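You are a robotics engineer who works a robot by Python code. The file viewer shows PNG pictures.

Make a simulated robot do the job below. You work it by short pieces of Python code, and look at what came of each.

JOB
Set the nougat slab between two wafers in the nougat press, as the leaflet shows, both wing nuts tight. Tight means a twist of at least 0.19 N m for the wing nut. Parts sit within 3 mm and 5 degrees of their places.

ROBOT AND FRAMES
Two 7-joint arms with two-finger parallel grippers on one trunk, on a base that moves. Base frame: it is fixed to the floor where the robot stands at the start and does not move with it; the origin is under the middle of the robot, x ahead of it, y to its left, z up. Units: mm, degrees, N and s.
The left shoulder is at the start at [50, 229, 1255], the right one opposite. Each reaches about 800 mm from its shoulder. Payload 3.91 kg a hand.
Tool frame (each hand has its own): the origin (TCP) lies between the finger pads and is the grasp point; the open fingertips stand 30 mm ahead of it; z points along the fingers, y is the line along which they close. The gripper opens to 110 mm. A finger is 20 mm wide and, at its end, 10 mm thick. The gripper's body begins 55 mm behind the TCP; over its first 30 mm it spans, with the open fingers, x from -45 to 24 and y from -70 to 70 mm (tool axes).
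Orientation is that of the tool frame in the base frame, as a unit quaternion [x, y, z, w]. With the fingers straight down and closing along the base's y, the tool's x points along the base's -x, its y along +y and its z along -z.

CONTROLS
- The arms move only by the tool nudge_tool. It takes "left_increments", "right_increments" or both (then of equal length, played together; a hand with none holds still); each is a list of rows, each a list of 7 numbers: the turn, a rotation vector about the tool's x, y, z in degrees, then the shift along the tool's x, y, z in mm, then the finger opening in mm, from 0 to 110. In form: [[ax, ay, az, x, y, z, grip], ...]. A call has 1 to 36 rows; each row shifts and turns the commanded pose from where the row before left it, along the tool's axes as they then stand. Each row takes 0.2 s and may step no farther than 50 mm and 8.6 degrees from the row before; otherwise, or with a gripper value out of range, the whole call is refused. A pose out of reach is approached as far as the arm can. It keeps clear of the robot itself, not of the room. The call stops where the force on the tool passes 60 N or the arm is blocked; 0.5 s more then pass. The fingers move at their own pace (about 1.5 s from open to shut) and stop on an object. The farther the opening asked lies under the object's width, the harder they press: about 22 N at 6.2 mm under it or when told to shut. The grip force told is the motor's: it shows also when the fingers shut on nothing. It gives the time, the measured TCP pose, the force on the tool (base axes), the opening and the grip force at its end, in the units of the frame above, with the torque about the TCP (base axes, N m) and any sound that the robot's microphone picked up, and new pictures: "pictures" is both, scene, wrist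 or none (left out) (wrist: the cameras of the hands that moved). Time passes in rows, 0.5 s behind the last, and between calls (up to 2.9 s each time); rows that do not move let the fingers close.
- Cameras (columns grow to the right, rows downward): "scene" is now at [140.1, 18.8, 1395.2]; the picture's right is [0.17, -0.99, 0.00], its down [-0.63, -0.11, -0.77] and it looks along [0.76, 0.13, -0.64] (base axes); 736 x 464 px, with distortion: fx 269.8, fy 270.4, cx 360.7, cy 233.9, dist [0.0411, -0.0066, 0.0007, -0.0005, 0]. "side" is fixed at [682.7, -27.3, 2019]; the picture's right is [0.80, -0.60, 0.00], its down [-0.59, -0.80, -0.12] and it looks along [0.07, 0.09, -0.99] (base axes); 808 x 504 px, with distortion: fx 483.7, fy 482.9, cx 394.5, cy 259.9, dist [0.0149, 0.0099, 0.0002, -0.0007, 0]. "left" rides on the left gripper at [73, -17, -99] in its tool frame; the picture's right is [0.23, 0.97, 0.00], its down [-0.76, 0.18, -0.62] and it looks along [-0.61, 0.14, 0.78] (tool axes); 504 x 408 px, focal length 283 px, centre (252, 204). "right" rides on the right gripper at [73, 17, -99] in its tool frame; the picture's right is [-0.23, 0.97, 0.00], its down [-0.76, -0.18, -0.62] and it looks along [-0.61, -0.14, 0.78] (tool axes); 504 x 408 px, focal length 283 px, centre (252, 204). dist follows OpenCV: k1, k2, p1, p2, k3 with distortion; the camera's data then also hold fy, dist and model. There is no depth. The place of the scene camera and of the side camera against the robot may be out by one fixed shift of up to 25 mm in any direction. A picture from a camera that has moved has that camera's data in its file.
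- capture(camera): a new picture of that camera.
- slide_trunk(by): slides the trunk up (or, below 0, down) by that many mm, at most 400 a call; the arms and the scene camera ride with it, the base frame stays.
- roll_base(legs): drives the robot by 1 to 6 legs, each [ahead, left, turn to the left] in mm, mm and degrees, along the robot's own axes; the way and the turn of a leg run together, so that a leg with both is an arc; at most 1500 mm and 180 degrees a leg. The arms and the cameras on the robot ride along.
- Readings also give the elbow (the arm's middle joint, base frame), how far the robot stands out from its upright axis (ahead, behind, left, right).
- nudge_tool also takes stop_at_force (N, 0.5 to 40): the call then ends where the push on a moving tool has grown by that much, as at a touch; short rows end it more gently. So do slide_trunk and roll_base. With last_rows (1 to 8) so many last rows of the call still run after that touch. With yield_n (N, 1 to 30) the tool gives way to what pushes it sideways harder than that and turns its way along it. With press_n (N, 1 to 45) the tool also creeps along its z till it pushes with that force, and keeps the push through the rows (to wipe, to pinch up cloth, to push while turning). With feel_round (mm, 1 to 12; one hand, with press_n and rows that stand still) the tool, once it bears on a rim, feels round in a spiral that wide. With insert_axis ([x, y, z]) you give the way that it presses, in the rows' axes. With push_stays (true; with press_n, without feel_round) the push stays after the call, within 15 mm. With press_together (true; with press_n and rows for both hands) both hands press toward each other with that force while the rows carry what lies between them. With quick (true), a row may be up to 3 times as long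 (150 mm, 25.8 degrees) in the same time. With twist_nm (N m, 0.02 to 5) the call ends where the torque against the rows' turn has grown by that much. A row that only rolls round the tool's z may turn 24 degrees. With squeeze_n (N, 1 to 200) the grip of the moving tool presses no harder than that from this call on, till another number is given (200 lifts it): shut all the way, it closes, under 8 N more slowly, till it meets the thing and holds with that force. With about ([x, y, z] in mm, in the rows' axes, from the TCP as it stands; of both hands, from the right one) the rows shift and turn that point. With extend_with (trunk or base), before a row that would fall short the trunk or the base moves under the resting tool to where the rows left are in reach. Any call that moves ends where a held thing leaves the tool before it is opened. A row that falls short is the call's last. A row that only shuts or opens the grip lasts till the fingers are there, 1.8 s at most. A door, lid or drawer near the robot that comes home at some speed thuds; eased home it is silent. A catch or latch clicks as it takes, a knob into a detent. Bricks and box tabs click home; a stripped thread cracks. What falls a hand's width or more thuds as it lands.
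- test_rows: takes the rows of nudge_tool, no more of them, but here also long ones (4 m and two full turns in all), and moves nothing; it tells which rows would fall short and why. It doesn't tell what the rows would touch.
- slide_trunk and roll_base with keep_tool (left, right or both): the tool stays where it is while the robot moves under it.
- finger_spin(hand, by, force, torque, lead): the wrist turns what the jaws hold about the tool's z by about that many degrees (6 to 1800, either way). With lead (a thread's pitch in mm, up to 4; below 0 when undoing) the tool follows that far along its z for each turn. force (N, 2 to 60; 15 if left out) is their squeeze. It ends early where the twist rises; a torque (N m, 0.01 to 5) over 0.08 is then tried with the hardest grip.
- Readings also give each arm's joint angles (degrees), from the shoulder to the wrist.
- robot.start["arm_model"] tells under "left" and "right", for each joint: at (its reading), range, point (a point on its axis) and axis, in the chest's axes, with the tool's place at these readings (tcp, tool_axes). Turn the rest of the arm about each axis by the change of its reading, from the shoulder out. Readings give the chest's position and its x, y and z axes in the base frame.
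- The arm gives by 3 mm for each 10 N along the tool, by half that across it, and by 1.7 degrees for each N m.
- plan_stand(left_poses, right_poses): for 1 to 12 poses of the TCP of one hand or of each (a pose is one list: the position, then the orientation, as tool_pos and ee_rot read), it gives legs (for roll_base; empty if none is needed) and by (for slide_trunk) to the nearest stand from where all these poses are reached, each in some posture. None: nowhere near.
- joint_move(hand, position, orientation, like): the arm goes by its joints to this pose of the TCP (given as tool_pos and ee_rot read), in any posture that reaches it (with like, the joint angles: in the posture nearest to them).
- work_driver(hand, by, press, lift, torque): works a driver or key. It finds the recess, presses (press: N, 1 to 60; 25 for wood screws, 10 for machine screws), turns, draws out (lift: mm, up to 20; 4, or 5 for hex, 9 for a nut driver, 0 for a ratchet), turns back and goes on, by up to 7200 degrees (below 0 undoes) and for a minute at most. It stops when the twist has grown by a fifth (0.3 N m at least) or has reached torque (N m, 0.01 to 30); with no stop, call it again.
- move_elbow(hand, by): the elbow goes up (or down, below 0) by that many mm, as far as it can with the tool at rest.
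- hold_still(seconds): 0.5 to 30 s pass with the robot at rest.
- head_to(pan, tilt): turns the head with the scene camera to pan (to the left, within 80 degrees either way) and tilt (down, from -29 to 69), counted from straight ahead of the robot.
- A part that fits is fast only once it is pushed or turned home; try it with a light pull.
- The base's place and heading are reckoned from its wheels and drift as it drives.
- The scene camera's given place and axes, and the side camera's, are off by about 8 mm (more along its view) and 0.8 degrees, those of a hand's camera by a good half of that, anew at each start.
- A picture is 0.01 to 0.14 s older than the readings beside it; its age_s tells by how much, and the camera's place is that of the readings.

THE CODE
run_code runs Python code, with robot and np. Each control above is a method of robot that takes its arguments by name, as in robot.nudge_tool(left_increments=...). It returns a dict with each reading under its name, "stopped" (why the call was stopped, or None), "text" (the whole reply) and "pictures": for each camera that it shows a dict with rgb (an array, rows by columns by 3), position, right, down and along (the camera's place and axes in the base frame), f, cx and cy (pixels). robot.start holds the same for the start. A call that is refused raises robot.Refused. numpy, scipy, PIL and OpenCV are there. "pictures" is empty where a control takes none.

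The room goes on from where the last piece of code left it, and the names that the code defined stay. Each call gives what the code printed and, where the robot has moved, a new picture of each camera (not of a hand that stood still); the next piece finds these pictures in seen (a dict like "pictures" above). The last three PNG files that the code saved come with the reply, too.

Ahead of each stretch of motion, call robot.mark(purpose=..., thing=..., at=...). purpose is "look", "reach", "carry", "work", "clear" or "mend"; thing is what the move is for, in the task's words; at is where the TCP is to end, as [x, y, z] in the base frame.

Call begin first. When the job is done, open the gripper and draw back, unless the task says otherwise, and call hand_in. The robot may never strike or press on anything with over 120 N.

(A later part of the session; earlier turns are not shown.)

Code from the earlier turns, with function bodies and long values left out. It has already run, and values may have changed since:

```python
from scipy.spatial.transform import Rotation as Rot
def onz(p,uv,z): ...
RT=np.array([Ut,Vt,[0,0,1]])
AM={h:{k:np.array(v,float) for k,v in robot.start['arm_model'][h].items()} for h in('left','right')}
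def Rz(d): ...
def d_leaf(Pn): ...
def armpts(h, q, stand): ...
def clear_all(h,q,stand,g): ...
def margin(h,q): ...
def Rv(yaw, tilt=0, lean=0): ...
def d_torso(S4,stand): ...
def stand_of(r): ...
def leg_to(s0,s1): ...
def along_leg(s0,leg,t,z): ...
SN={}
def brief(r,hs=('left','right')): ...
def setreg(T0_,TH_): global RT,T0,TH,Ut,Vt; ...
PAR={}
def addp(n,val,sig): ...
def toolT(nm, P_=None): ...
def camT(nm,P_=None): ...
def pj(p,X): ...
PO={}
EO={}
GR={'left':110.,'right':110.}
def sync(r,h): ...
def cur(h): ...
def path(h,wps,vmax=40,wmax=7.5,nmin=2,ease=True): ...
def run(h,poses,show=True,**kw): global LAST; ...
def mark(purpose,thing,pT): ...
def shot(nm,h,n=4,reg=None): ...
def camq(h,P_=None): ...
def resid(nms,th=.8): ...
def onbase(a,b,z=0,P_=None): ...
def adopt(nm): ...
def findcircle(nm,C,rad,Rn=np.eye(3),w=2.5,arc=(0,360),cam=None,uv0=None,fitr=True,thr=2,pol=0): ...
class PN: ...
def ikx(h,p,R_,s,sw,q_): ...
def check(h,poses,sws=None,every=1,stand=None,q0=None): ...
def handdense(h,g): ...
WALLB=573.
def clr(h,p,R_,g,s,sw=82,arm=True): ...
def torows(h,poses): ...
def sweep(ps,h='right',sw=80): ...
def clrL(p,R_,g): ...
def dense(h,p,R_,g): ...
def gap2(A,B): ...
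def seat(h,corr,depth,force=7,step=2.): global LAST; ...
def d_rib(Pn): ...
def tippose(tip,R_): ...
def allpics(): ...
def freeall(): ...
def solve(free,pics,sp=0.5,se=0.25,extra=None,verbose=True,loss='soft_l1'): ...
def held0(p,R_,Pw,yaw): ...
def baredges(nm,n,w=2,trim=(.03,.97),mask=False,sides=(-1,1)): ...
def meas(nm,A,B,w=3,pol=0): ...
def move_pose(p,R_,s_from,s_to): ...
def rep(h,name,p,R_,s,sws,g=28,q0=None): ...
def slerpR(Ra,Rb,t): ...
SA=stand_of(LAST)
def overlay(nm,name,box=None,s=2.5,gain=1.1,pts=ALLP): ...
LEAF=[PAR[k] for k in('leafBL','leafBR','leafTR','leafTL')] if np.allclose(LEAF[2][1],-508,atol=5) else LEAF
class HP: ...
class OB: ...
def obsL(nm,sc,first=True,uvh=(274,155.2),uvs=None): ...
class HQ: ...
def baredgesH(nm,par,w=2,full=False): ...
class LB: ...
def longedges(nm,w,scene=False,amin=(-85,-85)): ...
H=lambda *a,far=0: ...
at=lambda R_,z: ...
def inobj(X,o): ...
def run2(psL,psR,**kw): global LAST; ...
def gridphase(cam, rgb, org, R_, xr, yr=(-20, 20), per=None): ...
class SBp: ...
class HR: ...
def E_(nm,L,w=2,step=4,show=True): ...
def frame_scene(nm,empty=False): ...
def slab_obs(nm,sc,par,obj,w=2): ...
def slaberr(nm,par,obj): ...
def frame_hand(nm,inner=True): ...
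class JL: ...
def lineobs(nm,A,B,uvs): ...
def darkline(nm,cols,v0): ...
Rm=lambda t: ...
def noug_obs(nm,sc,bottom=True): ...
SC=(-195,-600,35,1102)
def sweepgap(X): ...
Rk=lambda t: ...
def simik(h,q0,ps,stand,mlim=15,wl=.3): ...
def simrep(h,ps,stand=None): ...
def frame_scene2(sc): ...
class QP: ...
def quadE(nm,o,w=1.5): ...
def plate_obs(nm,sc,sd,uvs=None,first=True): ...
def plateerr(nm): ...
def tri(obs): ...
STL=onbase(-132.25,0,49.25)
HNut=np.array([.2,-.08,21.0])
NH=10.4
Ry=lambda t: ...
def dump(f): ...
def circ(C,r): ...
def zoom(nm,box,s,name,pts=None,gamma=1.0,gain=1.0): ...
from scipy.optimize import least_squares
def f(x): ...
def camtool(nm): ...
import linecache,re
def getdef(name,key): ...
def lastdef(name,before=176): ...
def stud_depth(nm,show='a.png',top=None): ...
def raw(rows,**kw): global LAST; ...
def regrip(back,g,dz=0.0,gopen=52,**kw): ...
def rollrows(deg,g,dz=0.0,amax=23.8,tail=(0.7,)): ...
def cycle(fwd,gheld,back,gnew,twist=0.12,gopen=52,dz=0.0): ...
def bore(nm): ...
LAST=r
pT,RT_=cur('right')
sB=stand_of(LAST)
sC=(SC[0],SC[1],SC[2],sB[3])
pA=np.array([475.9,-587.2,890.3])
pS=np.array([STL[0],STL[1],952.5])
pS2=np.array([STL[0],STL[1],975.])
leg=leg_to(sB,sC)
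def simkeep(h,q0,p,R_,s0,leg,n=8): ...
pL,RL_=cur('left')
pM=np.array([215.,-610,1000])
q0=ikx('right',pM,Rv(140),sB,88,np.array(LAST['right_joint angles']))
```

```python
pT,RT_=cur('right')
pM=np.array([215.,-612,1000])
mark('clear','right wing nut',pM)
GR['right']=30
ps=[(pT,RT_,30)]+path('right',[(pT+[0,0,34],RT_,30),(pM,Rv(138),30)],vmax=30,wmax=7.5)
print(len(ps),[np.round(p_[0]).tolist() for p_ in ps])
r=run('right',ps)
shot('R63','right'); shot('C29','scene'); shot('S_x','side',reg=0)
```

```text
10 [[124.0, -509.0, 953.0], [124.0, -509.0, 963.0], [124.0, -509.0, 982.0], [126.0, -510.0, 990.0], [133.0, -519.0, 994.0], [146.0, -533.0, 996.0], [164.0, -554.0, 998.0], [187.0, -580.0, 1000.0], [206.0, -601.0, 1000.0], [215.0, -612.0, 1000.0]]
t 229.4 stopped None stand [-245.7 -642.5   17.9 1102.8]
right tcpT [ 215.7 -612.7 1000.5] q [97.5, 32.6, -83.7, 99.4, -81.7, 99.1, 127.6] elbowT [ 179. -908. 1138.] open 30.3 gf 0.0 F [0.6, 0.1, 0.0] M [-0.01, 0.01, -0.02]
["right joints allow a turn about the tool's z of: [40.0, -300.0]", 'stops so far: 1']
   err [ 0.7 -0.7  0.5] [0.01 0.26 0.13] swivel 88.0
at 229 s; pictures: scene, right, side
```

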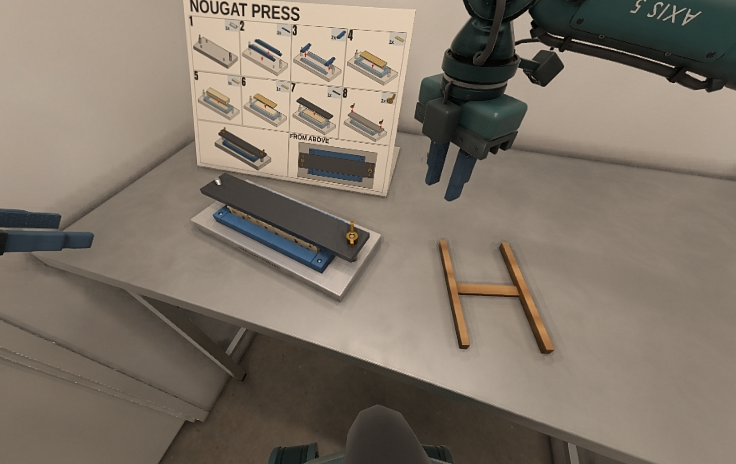

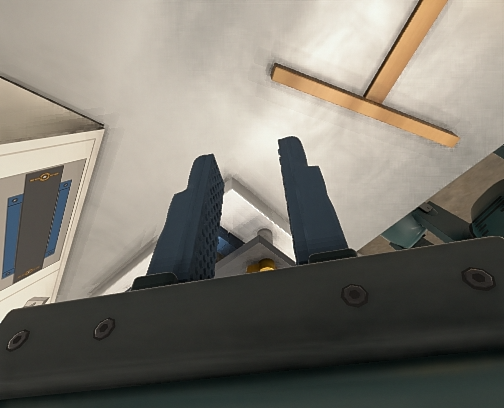

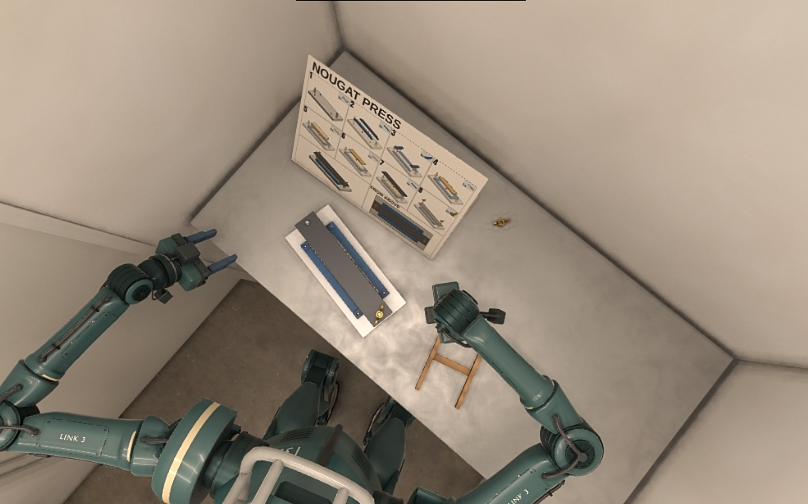

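```python
mark('reach','second wing nut',cur('right')[0])
s0_=stand_of(LAST); leg=leg_to(s0_,(SC[0],SC[1],SC[2],s0_[3])); print(leg)
r=robot.roll_base(legs=[leg],keep_tool='both'); LAST=r; brief(r)
addp('reg4',PAR['reg3'].copy(),[30,30,2]); CURREG=4
shot('C30','scene'); shot('R64','right'); shot('S_y','side',reg=0)
overlay('C30','a.png',box=(150,60,620,400),s=2.2)
```

```text
[64.56330535952111, 15.561288053946695, 17.084034360438956]
t 232.5 stopped None stand [-196.2 -602.2   35.6 1102.1]
left tcpT [  -5.4 -137.9  952.5] q [59.2, 86.2, -61.0, 126.5, 92.4, -46.1, -7.2] elbowT [-438. -112. 1093.] open 63.8 gf 0.0 F [-0.2, -0.4, -0.2] M [0.0, -0.04, -0.01]
right tcpT [ 215.8 -608.8 1000.5] q [98.0, 66.0, -79.5, 130.2, -75.9, 101.3, 142.9] elbowT [ 253. -903. 1126.] open 30.3 gf 0.0 F [-0.2, 0.3, 0.5] M [-0.02, 0.0, -0.03]
['stops so far: 1']
at 232 s; pictures: scene, right, left, side, a.png
```

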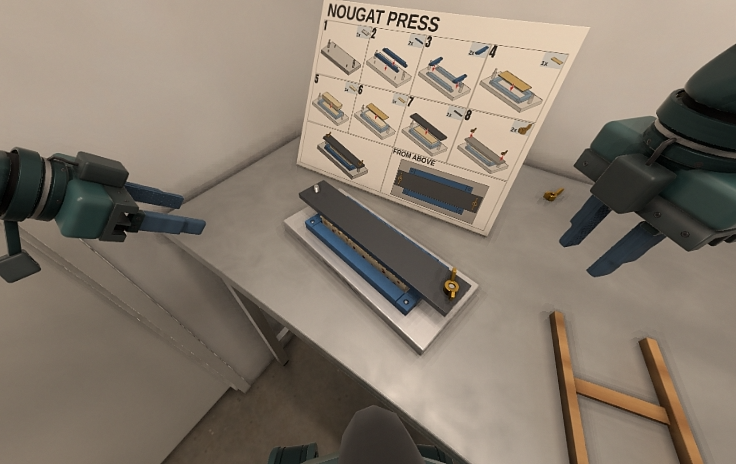

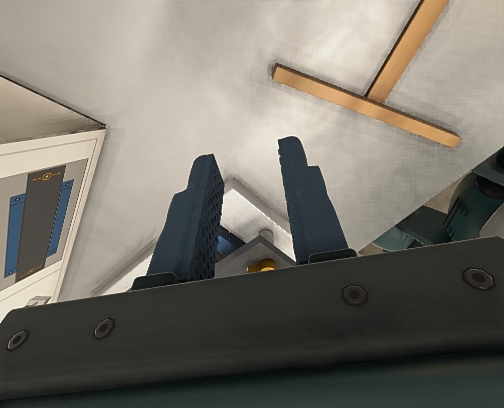

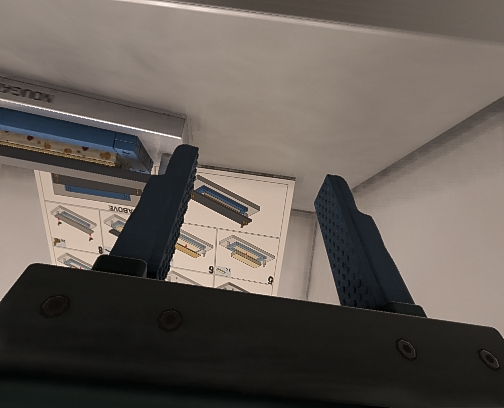

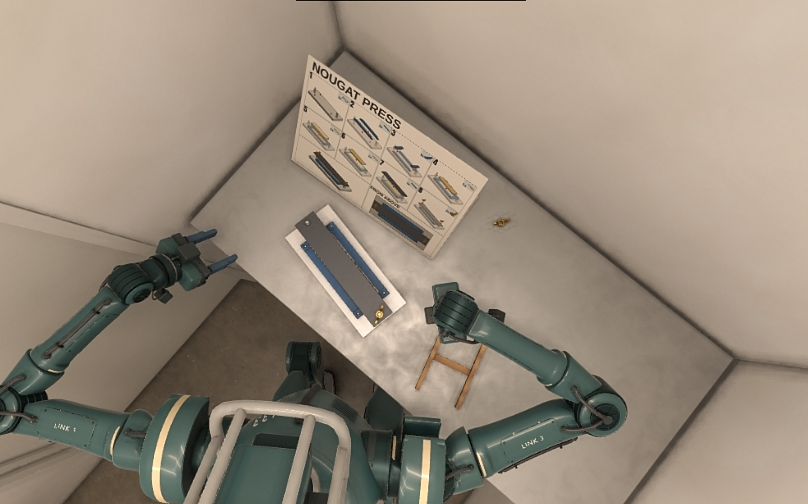

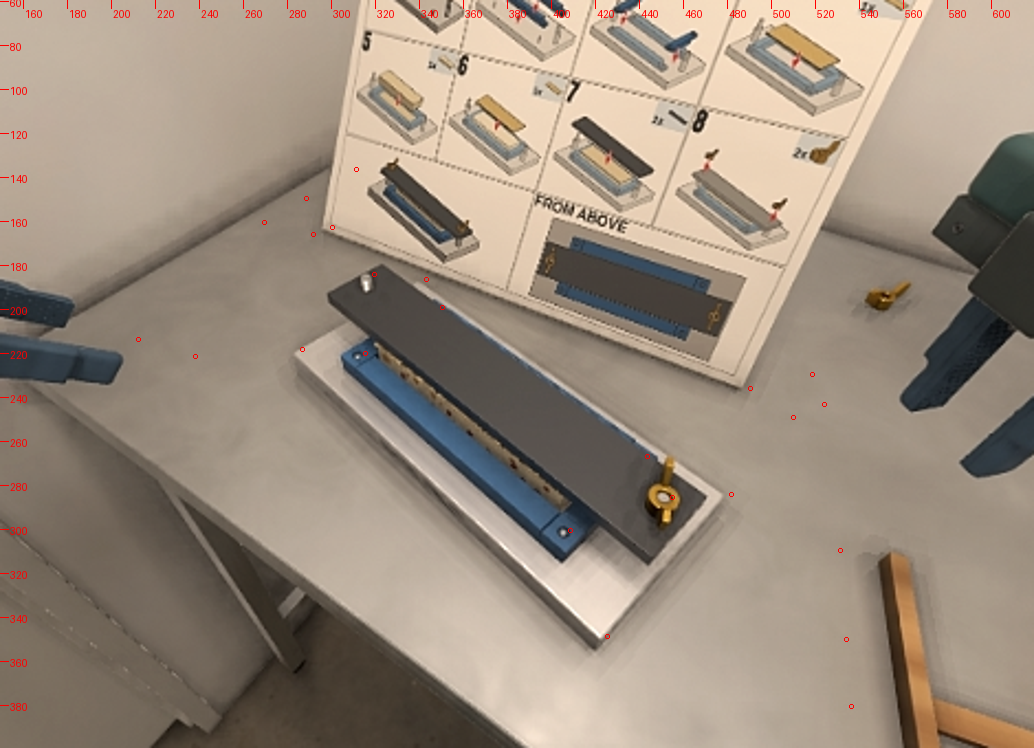

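```python
zoom('C30',(275,170,375,240),9,'a.png',None,gamma=0.9)
zoom('C30',(390,255,490,360),9,'b.png',None,gamma=0.9)
zoom('C30',(530,178,580,212),18,'c.png',None,gamma=0.9)
print(PO.get('C24'),PO.get('C20'),PO.get('C19'))
```

```text
{} None None
at 232 s; pictures: a.png, b.png, c.png
```

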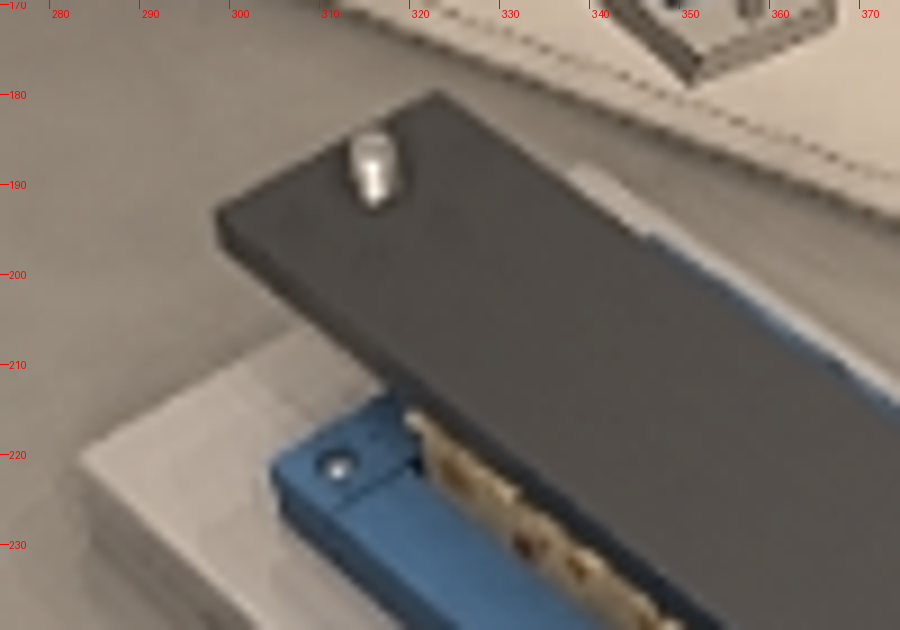

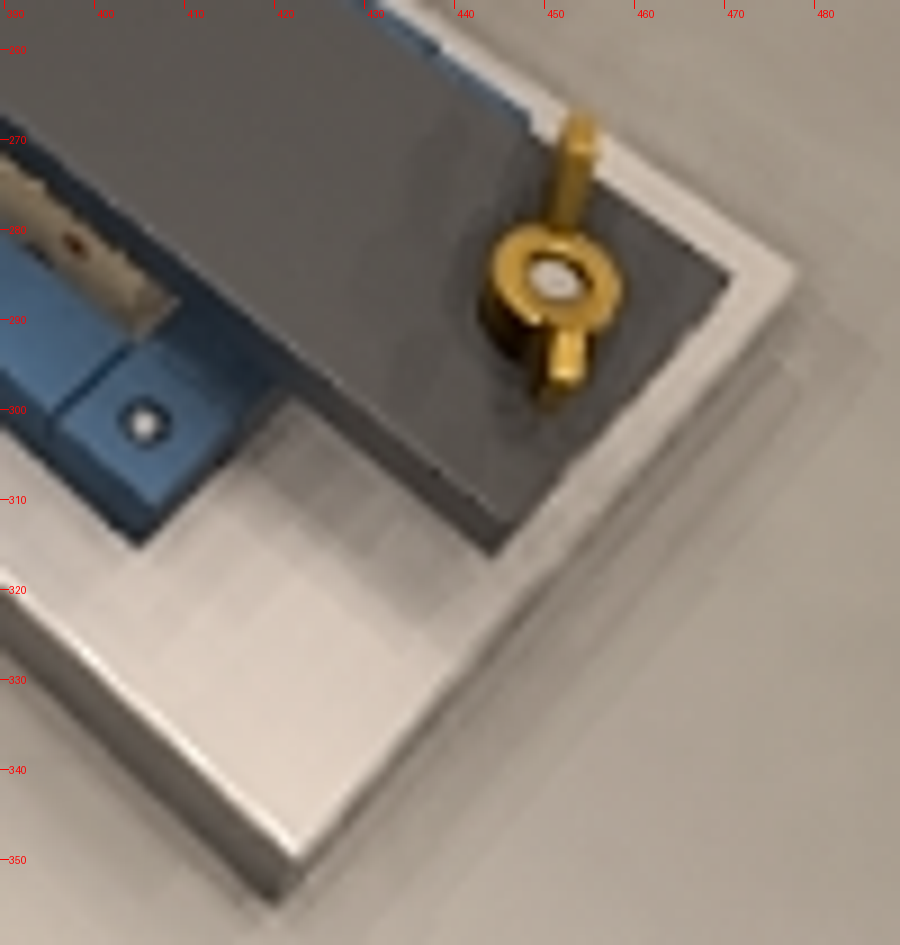

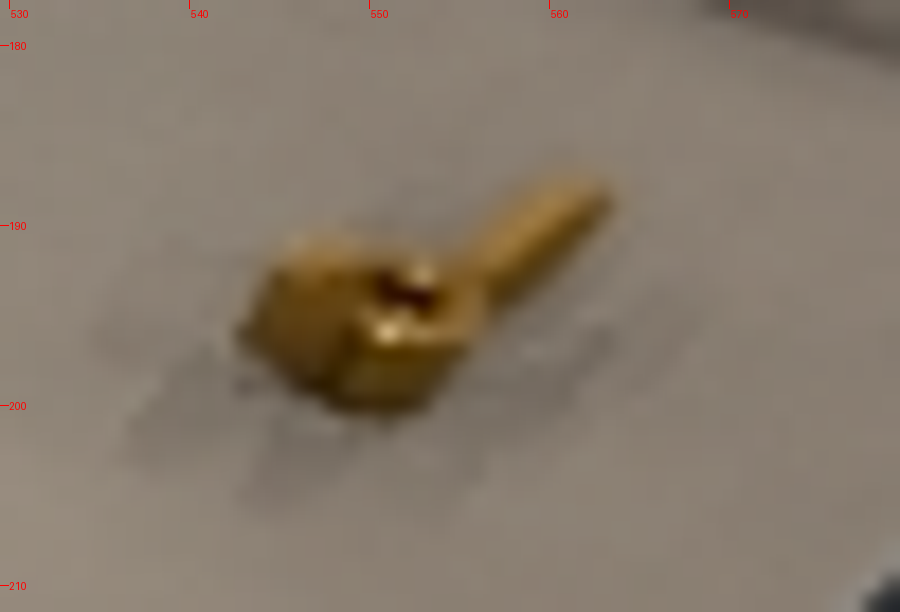

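```python
PO['C30']={PN(-1,-1,1):(312.0,221.3),PN(1,-1,1):(405.5,301.6),OB(-132.3,0,49.25):(315.9,185.7),OB(132.3,0,49.25):(451.2,285.4),'NL':(283.3,220.2),'NR':(422.5,349.7),'FR':(478.3,284.4)}
EO['C30']=[]
solve(['reg4','n_C30'],['C30'],verbose=['reg4','n_C30']); resid(['C30'],th=0.1)
# hand constraint: R64 vs R63 by feature matching
import cv2
a=cv2.cvtColor(np.uint8(camT('R63')['rgb']),cv2.COLOR_RGB2GRAY); b=cv2.cvtColor(np.uint8(camT('R64')['rgb']),cv2.COLOR_RGB2GRAY)
pts=np.float32([[103,126],[272,78],[455,144],[365,97],[44,176],[231,180]]).reshape(-1,1,2)
p2,st,er=cv2.calcOpticalFlowPyrLK(a,b,pts,None,winSize=(13,13),maxLevel=1)
zs=[863,873,873,873,900,882]
for u1,u2,z in zip(pts[:,0],p2[:,0],zs):
    print(u2-u1,(onz(camT('R64'),u2,z)-onz(camT('R63'),u1,z)).ravel().round(1))
print(toolT('R63')[0],toolT('R64')[0])
print('nutA proj',pj(camT('C30'),PAR['nutA']),onz(camT('C30'),(552,193.6),869.9))
```

```text
cost 1.3 n 23
reg4 [384.39 473.97  15.12] +- [1.35 1.04 0.16]
n_C30 [ 0.    0.    0.28  0.01 -0.01 -0.  ] +- [0.7  0.7  0.6  0.06 0.06 0.06]
C30 {PN(-1, -1, 1): [-0.0, 0.2], OB(-132.3, 0, 49.25): [-0.2, -0.3], OB(132.3, 0, 49.25): [0.1, 0.6], 'NL': [-0.0, -0.2], 'NR': [0.0, -0.2], 'FR': [0.1, -0.0]} []
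[ 1.67 -0.03] [ 1.1 -0.2  0. ]
[0.87 0.02] [ 1.1 -0.1  0. ]
[-1.04 -2.64] [ 5.8 -0.2  0. ]
[ 1.42 -0.17] [ 1.1 -0.3  0. ]
[ 2.12 -0.45] [ 1.  -0.3  0. ]
[ 1.28 -0.03] [ 0.9 -0.4  0. ]
[ 215.68 -612.89  999.67] [ 216.44 -612.99  999.83]
nutA proj [[551.9  194.05]] [ 476.63 -587.03  869.9 ]
at 232 s; pictures: none, as the robot has not moved
```

```python
setreg(PAR['reg4'][:2],PAR['reg4'][2]); sync(LAST,'left'); sync(LAST,'right')
PAR['n_R64'][:3]=RT.T@np.array([-1.0,0.25,0]); adopt('R64')
print(stand_of(LAST),cur('left')[0])
NA_=np.array([476.2,-587.1,859.5])
def nutpts(c,yaw):
    d=np.array([np.cos(np.radians(yaw)),np.sin(np.radians(yaw)),0]); o=[]
    for s_ in(1,-1):
        for r_,z_ in[(20.8,19.4),(19,7.7),(14,19.5),(8,10.4)]: o.append(c+s_*d*r_+[0,0,z_])
    return np.array(o+[c+[0,0,10.4]])
zoom('C30',(530,178,580,212),14,'a.png',pj(camT('C30'),nutpts(NA_,-38)),gamma=0.9)
zoom('S_y',(485,208,520,238),16,'b.png',pj(camT('S_y'),nutpts(NA_,-38)),gamma=0.9)
pH=np.array([476.2,-587.1,916])
ps=path('right',[(np.array([400.,-612,975]),Rv(131),30),(pH,Rv(128),30)],vmax=40,wmax=7.5)
print(len(ps),[np.round(p_[0]).tolist() for p_ in ps])
sweep(ps); check('right',ps); simrep('right',ps)
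print(robot.test_rows(right_increments=torows('right',ps))['text'][:300])
```

```text
adopt shift [-1.94  0.38 -0.67] [ 0.03 -0.01  0.09]
(np.float64(-194.54257464923577), np.float64(-601.8589158817252), np.float64(34.936044039660175), np.float64(1102.1)) [   1.61 -139.73  952.5 ]
9 [[230.0, -613.0, 1000.0], [262.0, -613.0, 998.0], [304.0, -613.0, 994.0], [343.0, -612.0, 988.0], [380.0, -612.0, 980.0], [414.0, -611.0, 970.0], [446.0, -601.0, 947.0], [467.0, -592.0, 926.0], [476.0, -587.0, 916.0]]
{'rib': (117, 8), 'wall': (37, 8), 'card': (36, 8), 'table': (111, 8), 'ftab': (26, 8), 'reach': (74, 8), 'forearm': (67, 8), 'elbowtab': (147, 8)}
 sw 85.0 rows 9 margin (13, 6) D 528 qend [ 85.  49. -81.  68. -95.  94. 106.] {'body.leaf': (37, 8), 'fing.table': (26, 8), 'body.back': (37, 8)}
[(85, 219), (85, 219), (86, 223), (86, 231), (86, 241), (87, 256), (88, 278), (89, 299), (90, 309)] [ 90.  49. -90.  68. -90.  90. 106.] margin 14.0
every row is in reach
at 232 s; pictures: scene, side, a.png, b.png
```

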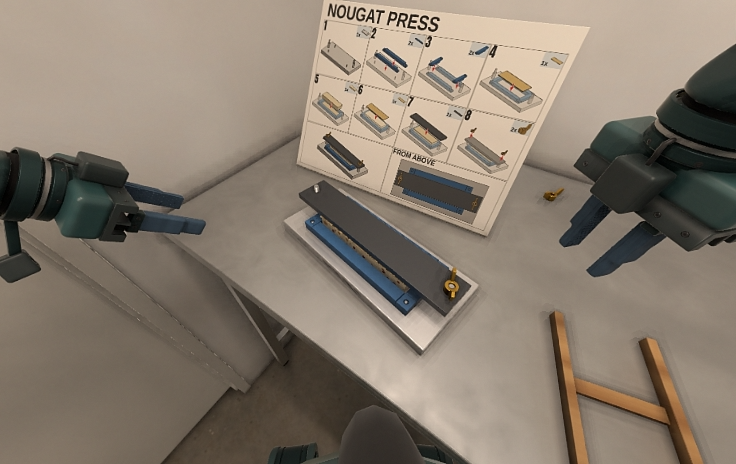

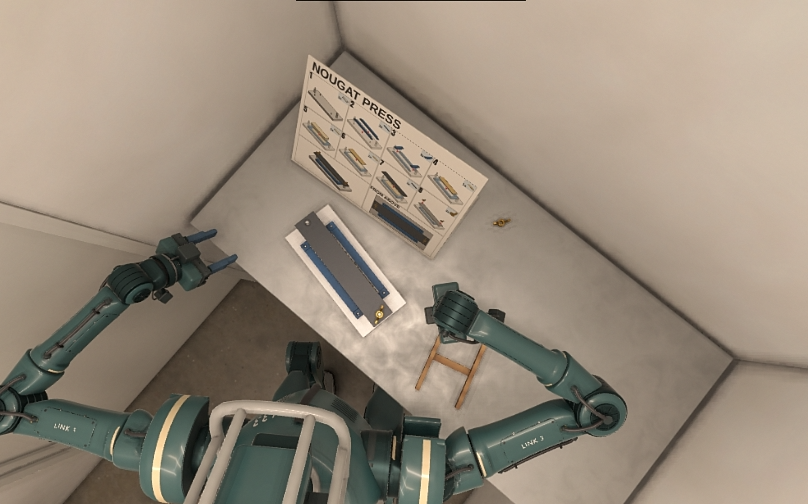

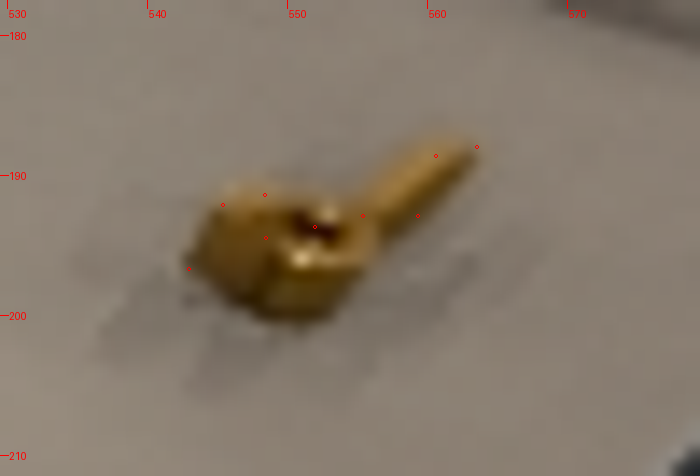

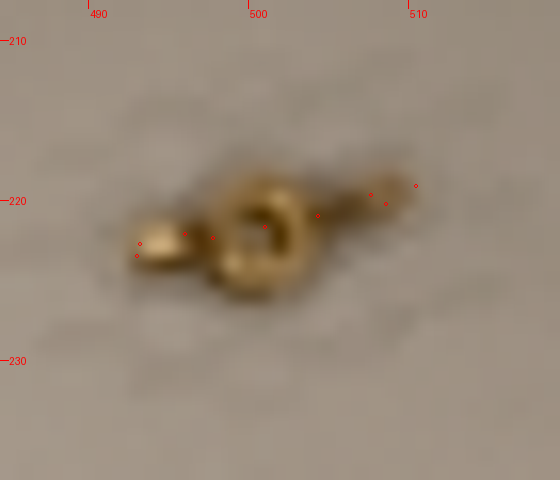

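```python
ps=path('right',[(np.array([400.,-608,972]),Rv(133),30),(pH,Rv(131),30)],vmax=40,wmax=7.5)
sweep(ps)
mark('reach','second wing nut',np.array([476.2,-587.1,890.3]))
r=run('right',ps)
shot('R65','right'); shot('C31','scene'); shot('S_z','side',reg=0)
zoom('R65',(200,85,300,195),8,'a.png',pj(camT('R65'),nutpts(NA_,-38)),gamma=0.8)
```

```text
{'rib': (118, 7), 'wall': (36, 7), 'card': (36, 7), 'table': (111, 7), 'ftab': (26, 7), 'reach': (74, 7), 'forearm': (67, 7), 'elbowtab': (147, 7)}
t 234.5 stopped None stand [-193.9 -602.    34.9 1103.9]
right tcpT [ 476.  -586.5  915.9] q [87.6, 49.0, -85.5, 67.9, -92.3, 92.0, 102.5] elbowT [ 286. -817. 1096.] open 30.3 gf 0.0 F [0.5, 0.0, -0.5] M [-0.01, -0.02, -0.02]
["right joints allow a turn about the tool's z of: [70.0, -270.0]", 'stops so far: 1']
   err [-0.2  0.6 -0.1] [0.02 0.26 0.16] swivel 87.0
at 235 s; pictures: scene, right, side, a.png
```

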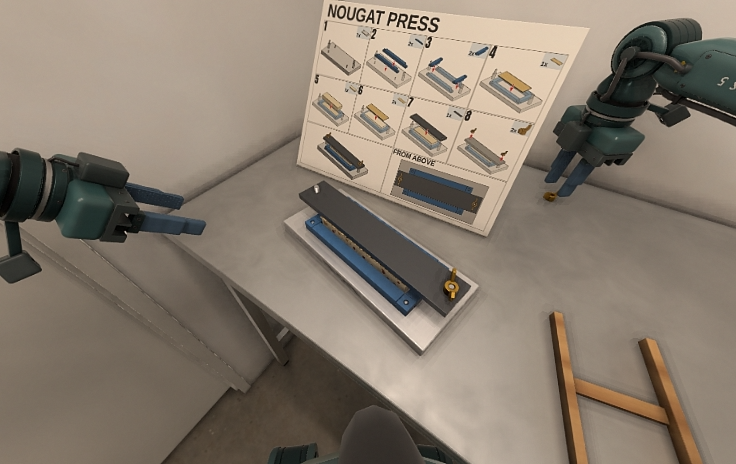

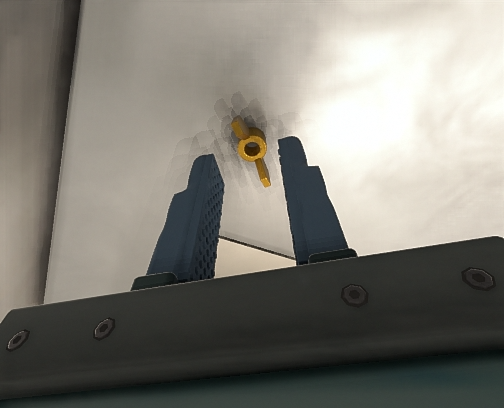

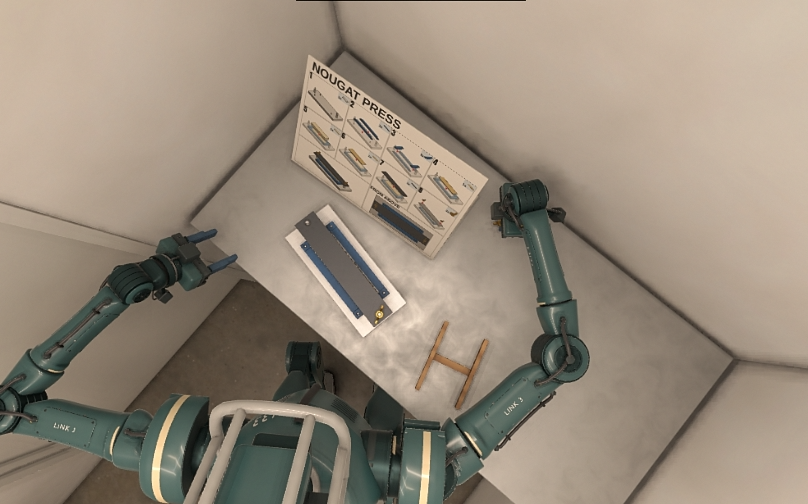

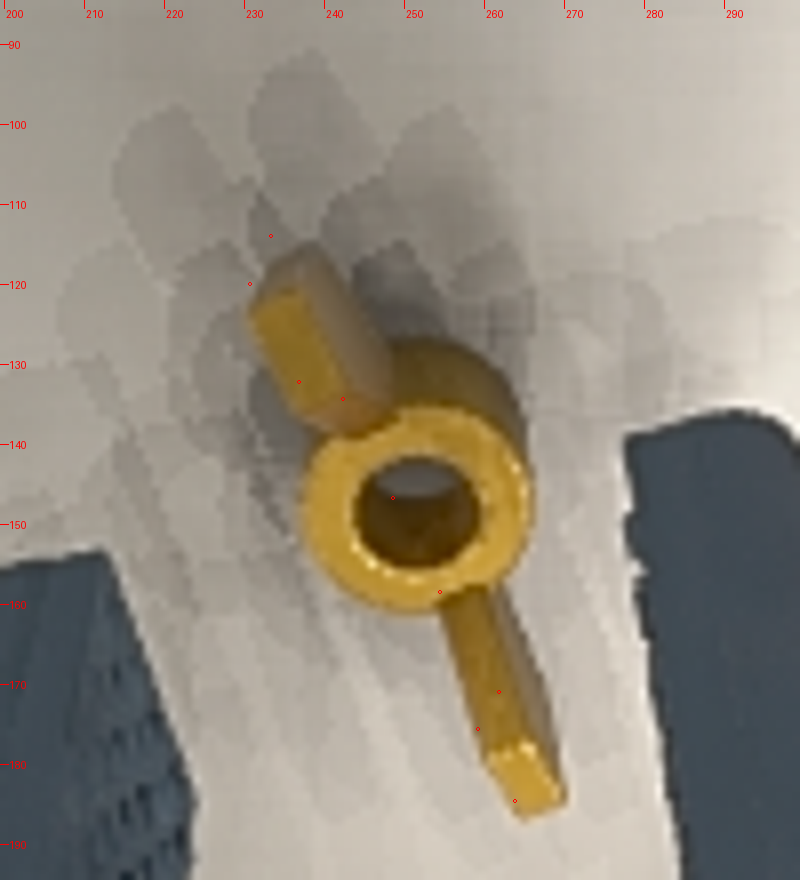

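```python
p=camT('R65'); pT,Rt=toolT('R65')
c0_=onz(p,(251.7,148.5),869.9).ravel()
fc=findcircle('R65',c0_,4.3); print(fc)
c1_=onz(p,fc[0],869.9).ravel(); print(c1_,pT,(c1_-pT)@Rt)
w1=onz(p,(237.2,128.6),879).ravel(); w2=onz(p,(265.0,182.0),879).ravel(); print(w1,w2,np.degrees(np.arctan2(*(w2-w1)[1::-1])),(w1+w2)/2)
print(np.degrees(np.arctan2(-Rt[1,0],-Rt[0,0])),cur('right')[0])
# how the first nut was picked: tool height there
print(toolT('R47')[0],toolT('R48')[0],SN['R48']['tp'],SN['R47']['tp'],SN['R65']['tp'],SN['R65']['tpm'],SN['R47']['tpm'],SN['R48']['tpm'])
import linecache
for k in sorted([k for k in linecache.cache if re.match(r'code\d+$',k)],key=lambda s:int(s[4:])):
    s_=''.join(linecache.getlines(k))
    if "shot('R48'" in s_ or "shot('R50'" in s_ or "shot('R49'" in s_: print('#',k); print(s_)
```

```text
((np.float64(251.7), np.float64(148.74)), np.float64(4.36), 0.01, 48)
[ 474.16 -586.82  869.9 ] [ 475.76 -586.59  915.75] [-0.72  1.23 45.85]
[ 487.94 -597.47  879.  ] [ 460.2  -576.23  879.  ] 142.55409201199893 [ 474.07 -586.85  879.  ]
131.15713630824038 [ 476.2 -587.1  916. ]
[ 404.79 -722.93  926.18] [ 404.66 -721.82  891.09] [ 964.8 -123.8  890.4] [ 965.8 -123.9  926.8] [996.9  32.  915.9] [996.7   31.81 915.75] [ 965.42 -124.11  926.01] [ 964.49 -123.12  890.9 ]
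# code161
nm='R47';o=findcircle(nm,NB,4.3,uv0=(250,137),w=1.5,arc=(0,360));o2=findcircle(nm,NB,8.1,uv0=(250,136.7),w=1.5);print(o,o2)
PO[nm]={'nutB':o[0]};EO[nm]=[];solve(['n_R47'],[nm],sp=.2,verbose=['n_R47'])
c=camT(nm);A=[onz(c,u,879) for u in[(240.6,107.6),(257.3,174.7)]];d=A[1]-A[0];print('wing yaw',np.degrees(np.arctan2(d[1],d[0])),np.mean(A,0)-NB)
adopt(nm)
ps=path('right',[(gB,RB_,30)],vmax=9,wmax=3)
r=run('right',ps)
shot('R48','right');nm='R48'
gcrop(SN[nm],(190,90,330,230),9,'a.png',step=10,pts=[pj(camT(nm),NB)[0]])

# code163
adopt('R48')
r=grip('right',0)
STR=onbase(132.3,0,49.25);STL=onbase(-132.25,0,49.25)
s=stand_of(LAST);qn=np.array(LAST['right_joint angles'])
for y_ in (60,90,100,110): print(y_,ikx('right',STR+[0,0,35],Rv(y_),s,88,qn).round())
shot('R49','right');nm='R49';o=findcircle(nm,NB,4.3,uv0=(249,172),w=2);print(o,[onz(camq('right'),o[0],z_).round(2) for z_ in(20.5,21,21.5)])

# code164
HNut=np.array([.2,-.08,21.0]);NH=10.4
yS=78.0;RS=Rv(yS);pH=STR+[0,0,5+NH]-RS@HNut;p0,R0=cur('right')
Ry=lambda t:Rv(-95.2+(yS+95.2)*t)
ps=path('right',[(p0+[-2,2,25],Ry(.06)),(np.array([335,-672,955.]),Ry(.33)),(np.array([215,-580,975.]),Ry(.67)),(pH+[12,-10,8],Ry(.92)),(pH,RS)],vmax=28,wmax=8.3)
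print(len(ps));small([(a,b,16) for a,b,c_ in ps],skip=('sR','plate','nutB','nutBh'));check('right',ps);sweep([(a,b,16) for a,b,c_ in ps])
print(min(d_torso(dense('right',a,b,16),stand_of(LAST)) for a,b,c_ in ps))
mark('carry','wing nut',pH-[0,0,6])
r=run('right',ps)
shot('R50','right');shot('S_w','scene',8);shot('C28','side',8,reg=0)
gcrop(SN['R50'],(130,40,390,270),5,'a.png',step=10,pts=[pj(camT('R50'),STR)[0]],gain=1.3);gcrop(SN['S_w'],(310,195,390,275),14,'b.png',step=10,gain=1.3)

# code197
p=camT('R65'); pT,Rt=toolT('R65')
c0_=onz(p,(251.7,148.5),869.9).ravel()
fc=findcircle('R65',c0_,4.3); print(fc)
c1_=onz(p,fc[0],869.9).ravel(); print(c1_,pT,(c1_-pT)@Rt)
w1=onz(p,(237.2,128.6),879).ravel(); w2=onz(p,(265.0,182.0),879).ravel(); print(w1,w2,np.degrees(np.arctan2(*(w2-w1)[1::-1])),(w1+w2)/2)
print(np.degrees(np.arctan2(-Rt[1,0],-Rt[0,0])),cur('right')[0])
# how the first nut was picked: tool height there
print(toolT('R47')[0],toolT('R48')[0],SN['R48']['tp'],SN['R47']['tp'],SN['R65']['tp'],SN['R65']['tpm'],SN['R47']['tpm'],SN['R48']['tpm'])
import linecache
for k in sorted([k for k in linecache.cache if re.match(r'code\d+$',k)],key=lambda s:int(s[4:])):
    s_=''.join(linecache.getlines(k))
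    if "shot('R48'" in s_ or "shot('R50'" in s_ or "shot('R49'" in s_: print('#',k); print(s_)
at 235 s; pictures: none, as the robot has not moved
```

```python
adopt('R65')
gA=np.array([474.16,-586.82,890.6])
mark('reach','second wing nut',gA)
ps=path('right',[(gA,Rv(133.5),30)],vmax=9,wmax=3)
ps=ps+[(ps[-1][0],ps[-1][1],30),(ps[-1][0],ps[-1][1],0)]
r=run('right',ps,squeeze_n=200)
shot('R66','right')
o=findcircle('R66',toolT('R66')[0]+toolT('R66')[1]@np.array(HNut),4.3,w=2); print(o,[onz(camq('right'),o[0],z_).round(2) for z_ in(20.5,21,21.5)],toolT('R66')[0])
zoom('R66',(205,120,295,225),8,'a.png',None,gamma=0.7)
```

```text
adopt shift [-0.44  0.51 -0.25] [0.04 0.24 0.16]
t 236.2 stopped None stand [-193.9 -602.1   34.9 1103.9]
right tcpT [ 475.8 -586.9  890.2] q [85.1, 49.2, -85.9, 68.2, -93.0, 89.1, 100.6] elbowT [ 282. -822. 1088.] open 14.7 gf 22.2 F [0.5, -0.8, -0.1] M [-0.01, 0.03, 0.02]
["right joints allow a turn about the tool's z of: [70.0, -270.0]", 'stops so far: 1']
   err [ 1.6 -0.1 -0.4] [-0.04  0.16 -0.06] swivel 88.0
((np.float64(248.89), np.float64(173.65)), np.float64(4.37), 0.1, 48) [array([-0.17, -0.18, 20.5 ]), array([-0.48, -0.26, 21.  ]), array([-0.8 , -0.33, 21.5 ])] [ 475.22 -587.03  889.42]
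at 236 s; pictures: scene, right, side, a.png
```

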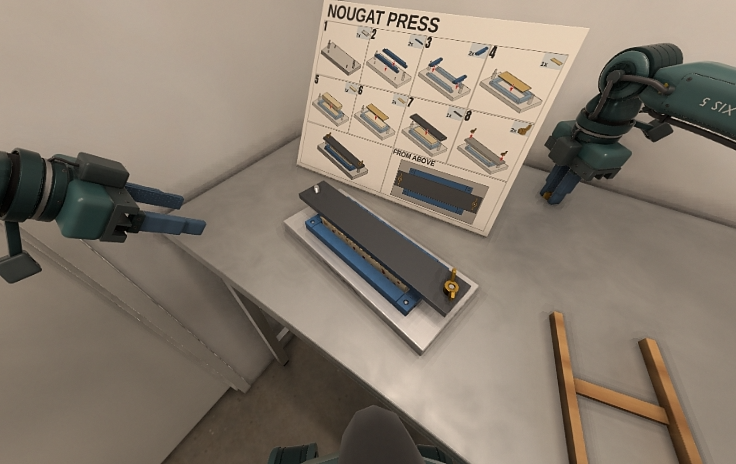

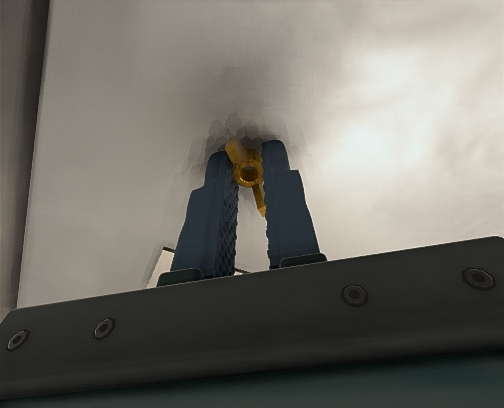

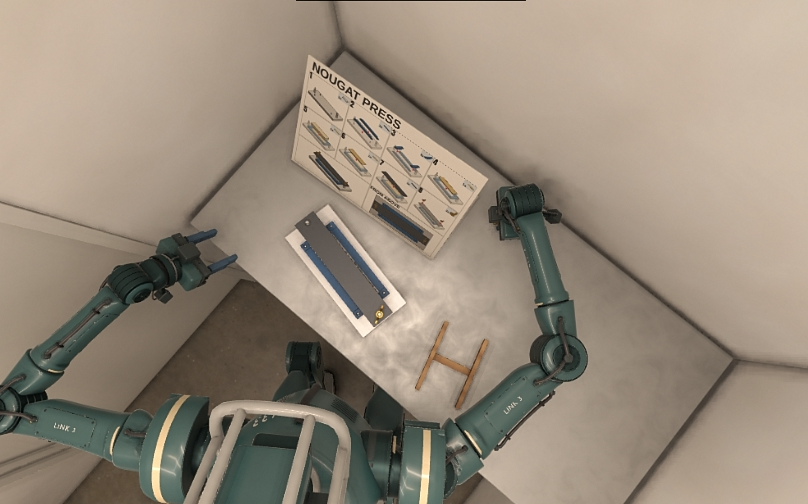

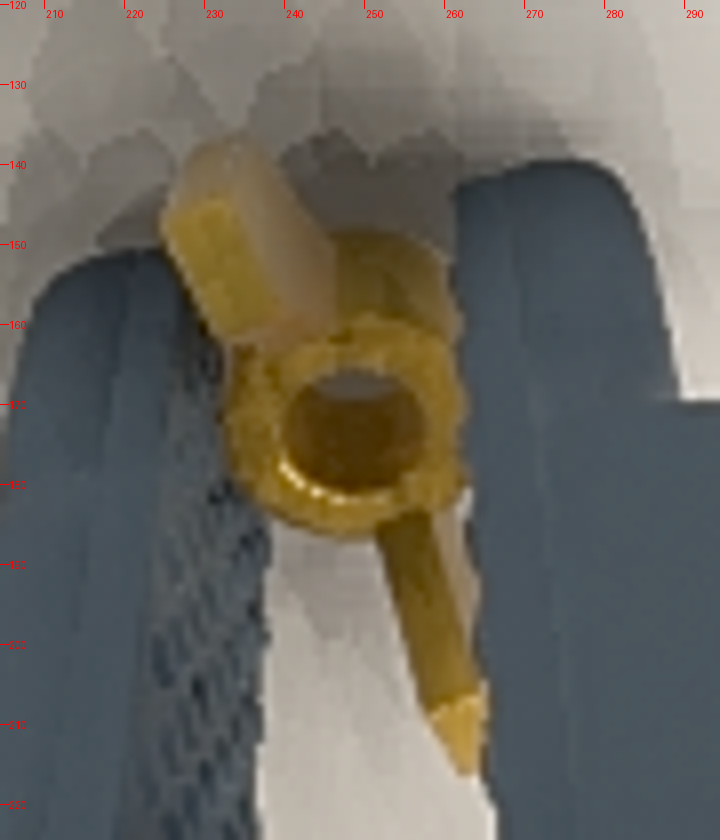

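```python
HNut=np.array([-0.05,-0.15,20.3])
def rollpath(wps,g,vmax=38,wmax=20):
    p0,R0_=cur('right'); y0=np.degrees(np.arctan2(-R0_[1,0],-R0_[0,0]))
    A_=np.array([np.r_[p0,y0]]+[np.r_[w[0],w[1]] for w in wps])
    d=np.maximum(np.linalg.norm(np.diff(A_[:,:3],axis=0),axis=1)/vmax,np.abs(np.diff(A_[:,3]))/wmax); s=np.r_[0,np.cumsum(d)]
    from scipy.interpolate import PchipInterpolator
    fp=PchipInterpolator(s,A_)
    for N in range(int(np.ceil(s[-1])),60):
        w_=np.ones(N); w_[0]=.33;w_[1]=.72;w_[-1]=.25;w_[-2]=.5;w_[-3]=.8
        X=fp(np.cumsum(w_)/w_.sum()*s[-1]); ps=[(x[:3],Rz(x[3]-y0)@R0_,g) for x in X]
        rows=torows('right',ps)
        if max(np.linalg.norm(q[3:6]) for q in rows)<=min(49.5,vmax*1.2) and max(abs(q[2]) for q in rows)<=min(23.5,wmax*1.15): return ps
yL=430.
pHL=STL+[0,0,4.5+NH]-Rv(yL)@HNut
p0,R0_=cur('right')
ps=rollpath([(p0+[-4,-3,24],135),(np.array([345.,-612,962]),182),(np.array([232.,-525,987]),262),(np.array([192.,-350,985]),372),(pHL+[2,-16,8],422),(pHL,yL)],0)
rows=torows('right',ps); print(len(ps),pHL); print(np.round(rows,1))
ps16=[(a,b,16) for a,b,c_ in ps]
sweep(ps16); Q_=simrep('right',ps16); check('right',ps16)
print(min(d_torso(dense('right',a,b,16),stand_of(LAST)) for a,b,c_ in ps))
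print(robot.test_rows(right_increments=rows)['text'][:300])
pl,Rl=cur('left'); Fl,Bl=handdense('left',64); XL=np.vstack([Fl[:,:3],Bl[:,:3]])@Rl.T+pl
print('left hand to stud axis',np.hypot(XL[:,0]-STL[0],XL[:,1]-STL[1]).min())
```

```text
19 [ 176.69 -249.2   966.5 ]
[[  0.    0.   -0.6   0.1   2.1 -13.9   0. ]
 [  0.    0.   -3.1  -3.2   9.  -18.6   0. ]
 [  0.    0.  -10.6 -17.6  27.1 -16.4   0. ]
 [  0.    0.  -15.3 -32.1  29.4 -11.9   0. ]
 [  0.    0.  -16.7 -37.2  15.6  -9.3   0. ]
 [  0.    0.  -17.3 -33.1  -6.4  -8.8   0. ]
 [  0.    0.  -20.1 -26.1 -29.6  -8.3   0. ]
 [  0.    0.  -21.4  -6.5 -40.   -6.3   0. ]
 [  0.    0.  -21.   13.8 -32.   -2.8   0. ]
 [  0.    0.  -20.1  24.8 -15.8   0.    0. ]
 [  0.    0.  -20.1  31.4  -3.4   0.2   0. ]
 [  0.    0.  -20.1  31.8  10.2   0.3   0. ]
 [  0.    0.  -20.1  26.4  22.1   0.4   0. ]
 [  0.    0.  -20.1  16.9  30.1   0.6   0. ]
 [  0.    0.  -20.2   5.8  33.5   1.    0. ]
 [  0.    0.  -20.7  -6.6  33.9   3.2   0. ]
 [  0.    0.  -15.8 -15.   23.4   4.7   0. ]
 [  0.    0.   -9.  -13.   11.2   5.1   0. ]
 [  0.    0.   -4.1  -7.3   4.4   4.9   0. ]]
{'rib': (-150, 5), 'wall': (35, 0), 'card': (34, 3), 'table': (99, 0), 'ftab': (14, 0), 'reach': (51, 18), 'forearm': (68, 0), 'elbowtab': (142, 0)}
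[(87, 305), (86, 296), (86, 272), (85, 247), (85, 231), (85, 230), (85, 246), (85, 274), (85, 306), (85, 336), (85, 369), (85, 378), (85, 378), (85, 378), (85, 378), (86, 378), (86, 378), (86, 378), (86, 378)] [  93.   -5.  -84.   59.  -90.   97. -151.] margin 15.0
 sw 88.0 rows 19 margin (16, 6) D 551 qend [  93.   -5.  -84.   59.  -90.   97. -151.] {'fing.table': (14, 0), 'body.leaf': (33, 3), 'body.back': (36, 0)}
207.00458760097018
every row is in reach
left hand to stud axis 167.38521127271454
at 236 s; pictures: scene, side
```

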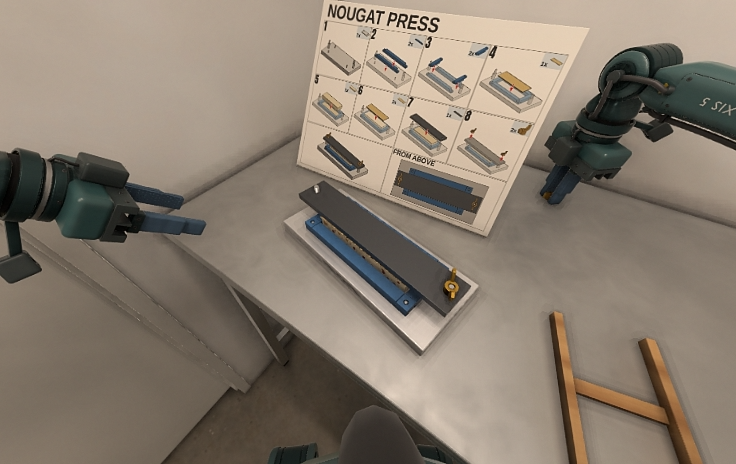

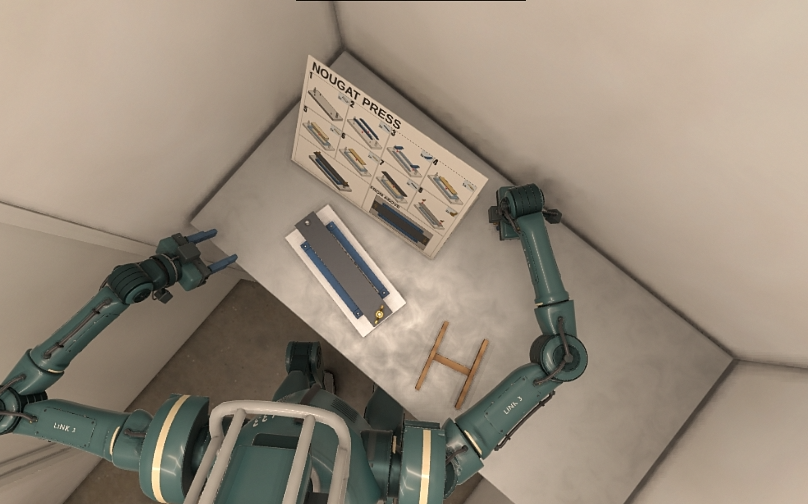

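```python
print(lastdef('d_rib')[1]); print(lastdef('d_foot')[1])
for i,(p_,R__,g_) in enumerate(ps16[:11]):
    F_,B_=handdense('right',16); X_=np.vstack([F_[:,:3],B_[:,:3]])@R__.T+p_; rb=np.r_[np.zeros(len(F_)),B_[:,3]]
    print(i,p_.round(),'rib',int((d_rib(X_)-rb).min()),'leaf',int((d_leaf(X_)-rb).min()),'vmax',int((X_[:,1]+rb).max()),'umax',int((X_[:,0]+rb).max()))
```

```text
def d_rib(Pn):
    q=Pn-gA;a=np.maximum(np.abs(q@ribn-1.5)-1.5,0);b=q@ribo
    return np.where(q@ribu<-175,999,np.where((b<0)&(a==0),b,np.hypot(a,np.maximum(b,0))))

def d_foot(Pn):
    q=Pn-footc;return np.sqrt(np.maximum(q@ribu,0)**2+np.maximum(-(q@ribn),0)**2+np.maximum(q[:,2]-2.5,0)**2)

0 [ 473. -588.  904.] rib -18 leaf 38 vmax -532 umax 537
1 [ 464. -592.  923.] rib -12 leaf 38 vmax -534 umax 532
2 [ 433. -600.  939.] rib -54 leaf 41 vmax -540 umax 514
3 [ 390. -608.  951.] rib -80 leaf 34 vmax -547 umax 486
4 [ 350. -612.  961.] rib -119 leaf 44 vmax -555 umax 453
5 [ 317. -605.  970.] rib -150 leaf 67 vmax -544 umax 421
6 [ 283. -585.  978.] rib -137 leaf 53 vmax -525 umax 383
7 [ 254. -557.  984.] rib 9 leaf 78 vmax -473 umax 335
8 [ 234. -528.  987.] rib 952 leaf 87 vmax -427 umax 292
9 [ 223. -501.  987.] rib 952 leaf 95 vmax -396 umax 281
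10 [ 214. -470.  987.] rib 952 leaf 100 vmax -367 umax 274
at 236 s; pictures: none, as the robot has not moved
```

```python
mark('carry','second wing nut onto the left stud',pHL-[0,0,9])
try:
    r=run('right',ps)
    shot('R67','right'); shot('C32','scene'); shot('S_aa','side',reg=0)
    p=camT('R67')
    pts=np.vstack([pj(p,circ(onbase(-132.25,0,0),8.1)),pj(p,circ(onbase(-132.25,0,39.3),4)),pj(p,np.array([onbase(-99.12,b_,15.1) for b_ in(-38.37,38.37)]))])
    zoom('R67',(130,50,380,260),4,'a.png',pts,gamma=0.7)
except robot.Refused as e: print('refused',e)
```

```text
refused row 3 steps farther than a row can; nothing moved
at 236 s; pictures: scene, side
```

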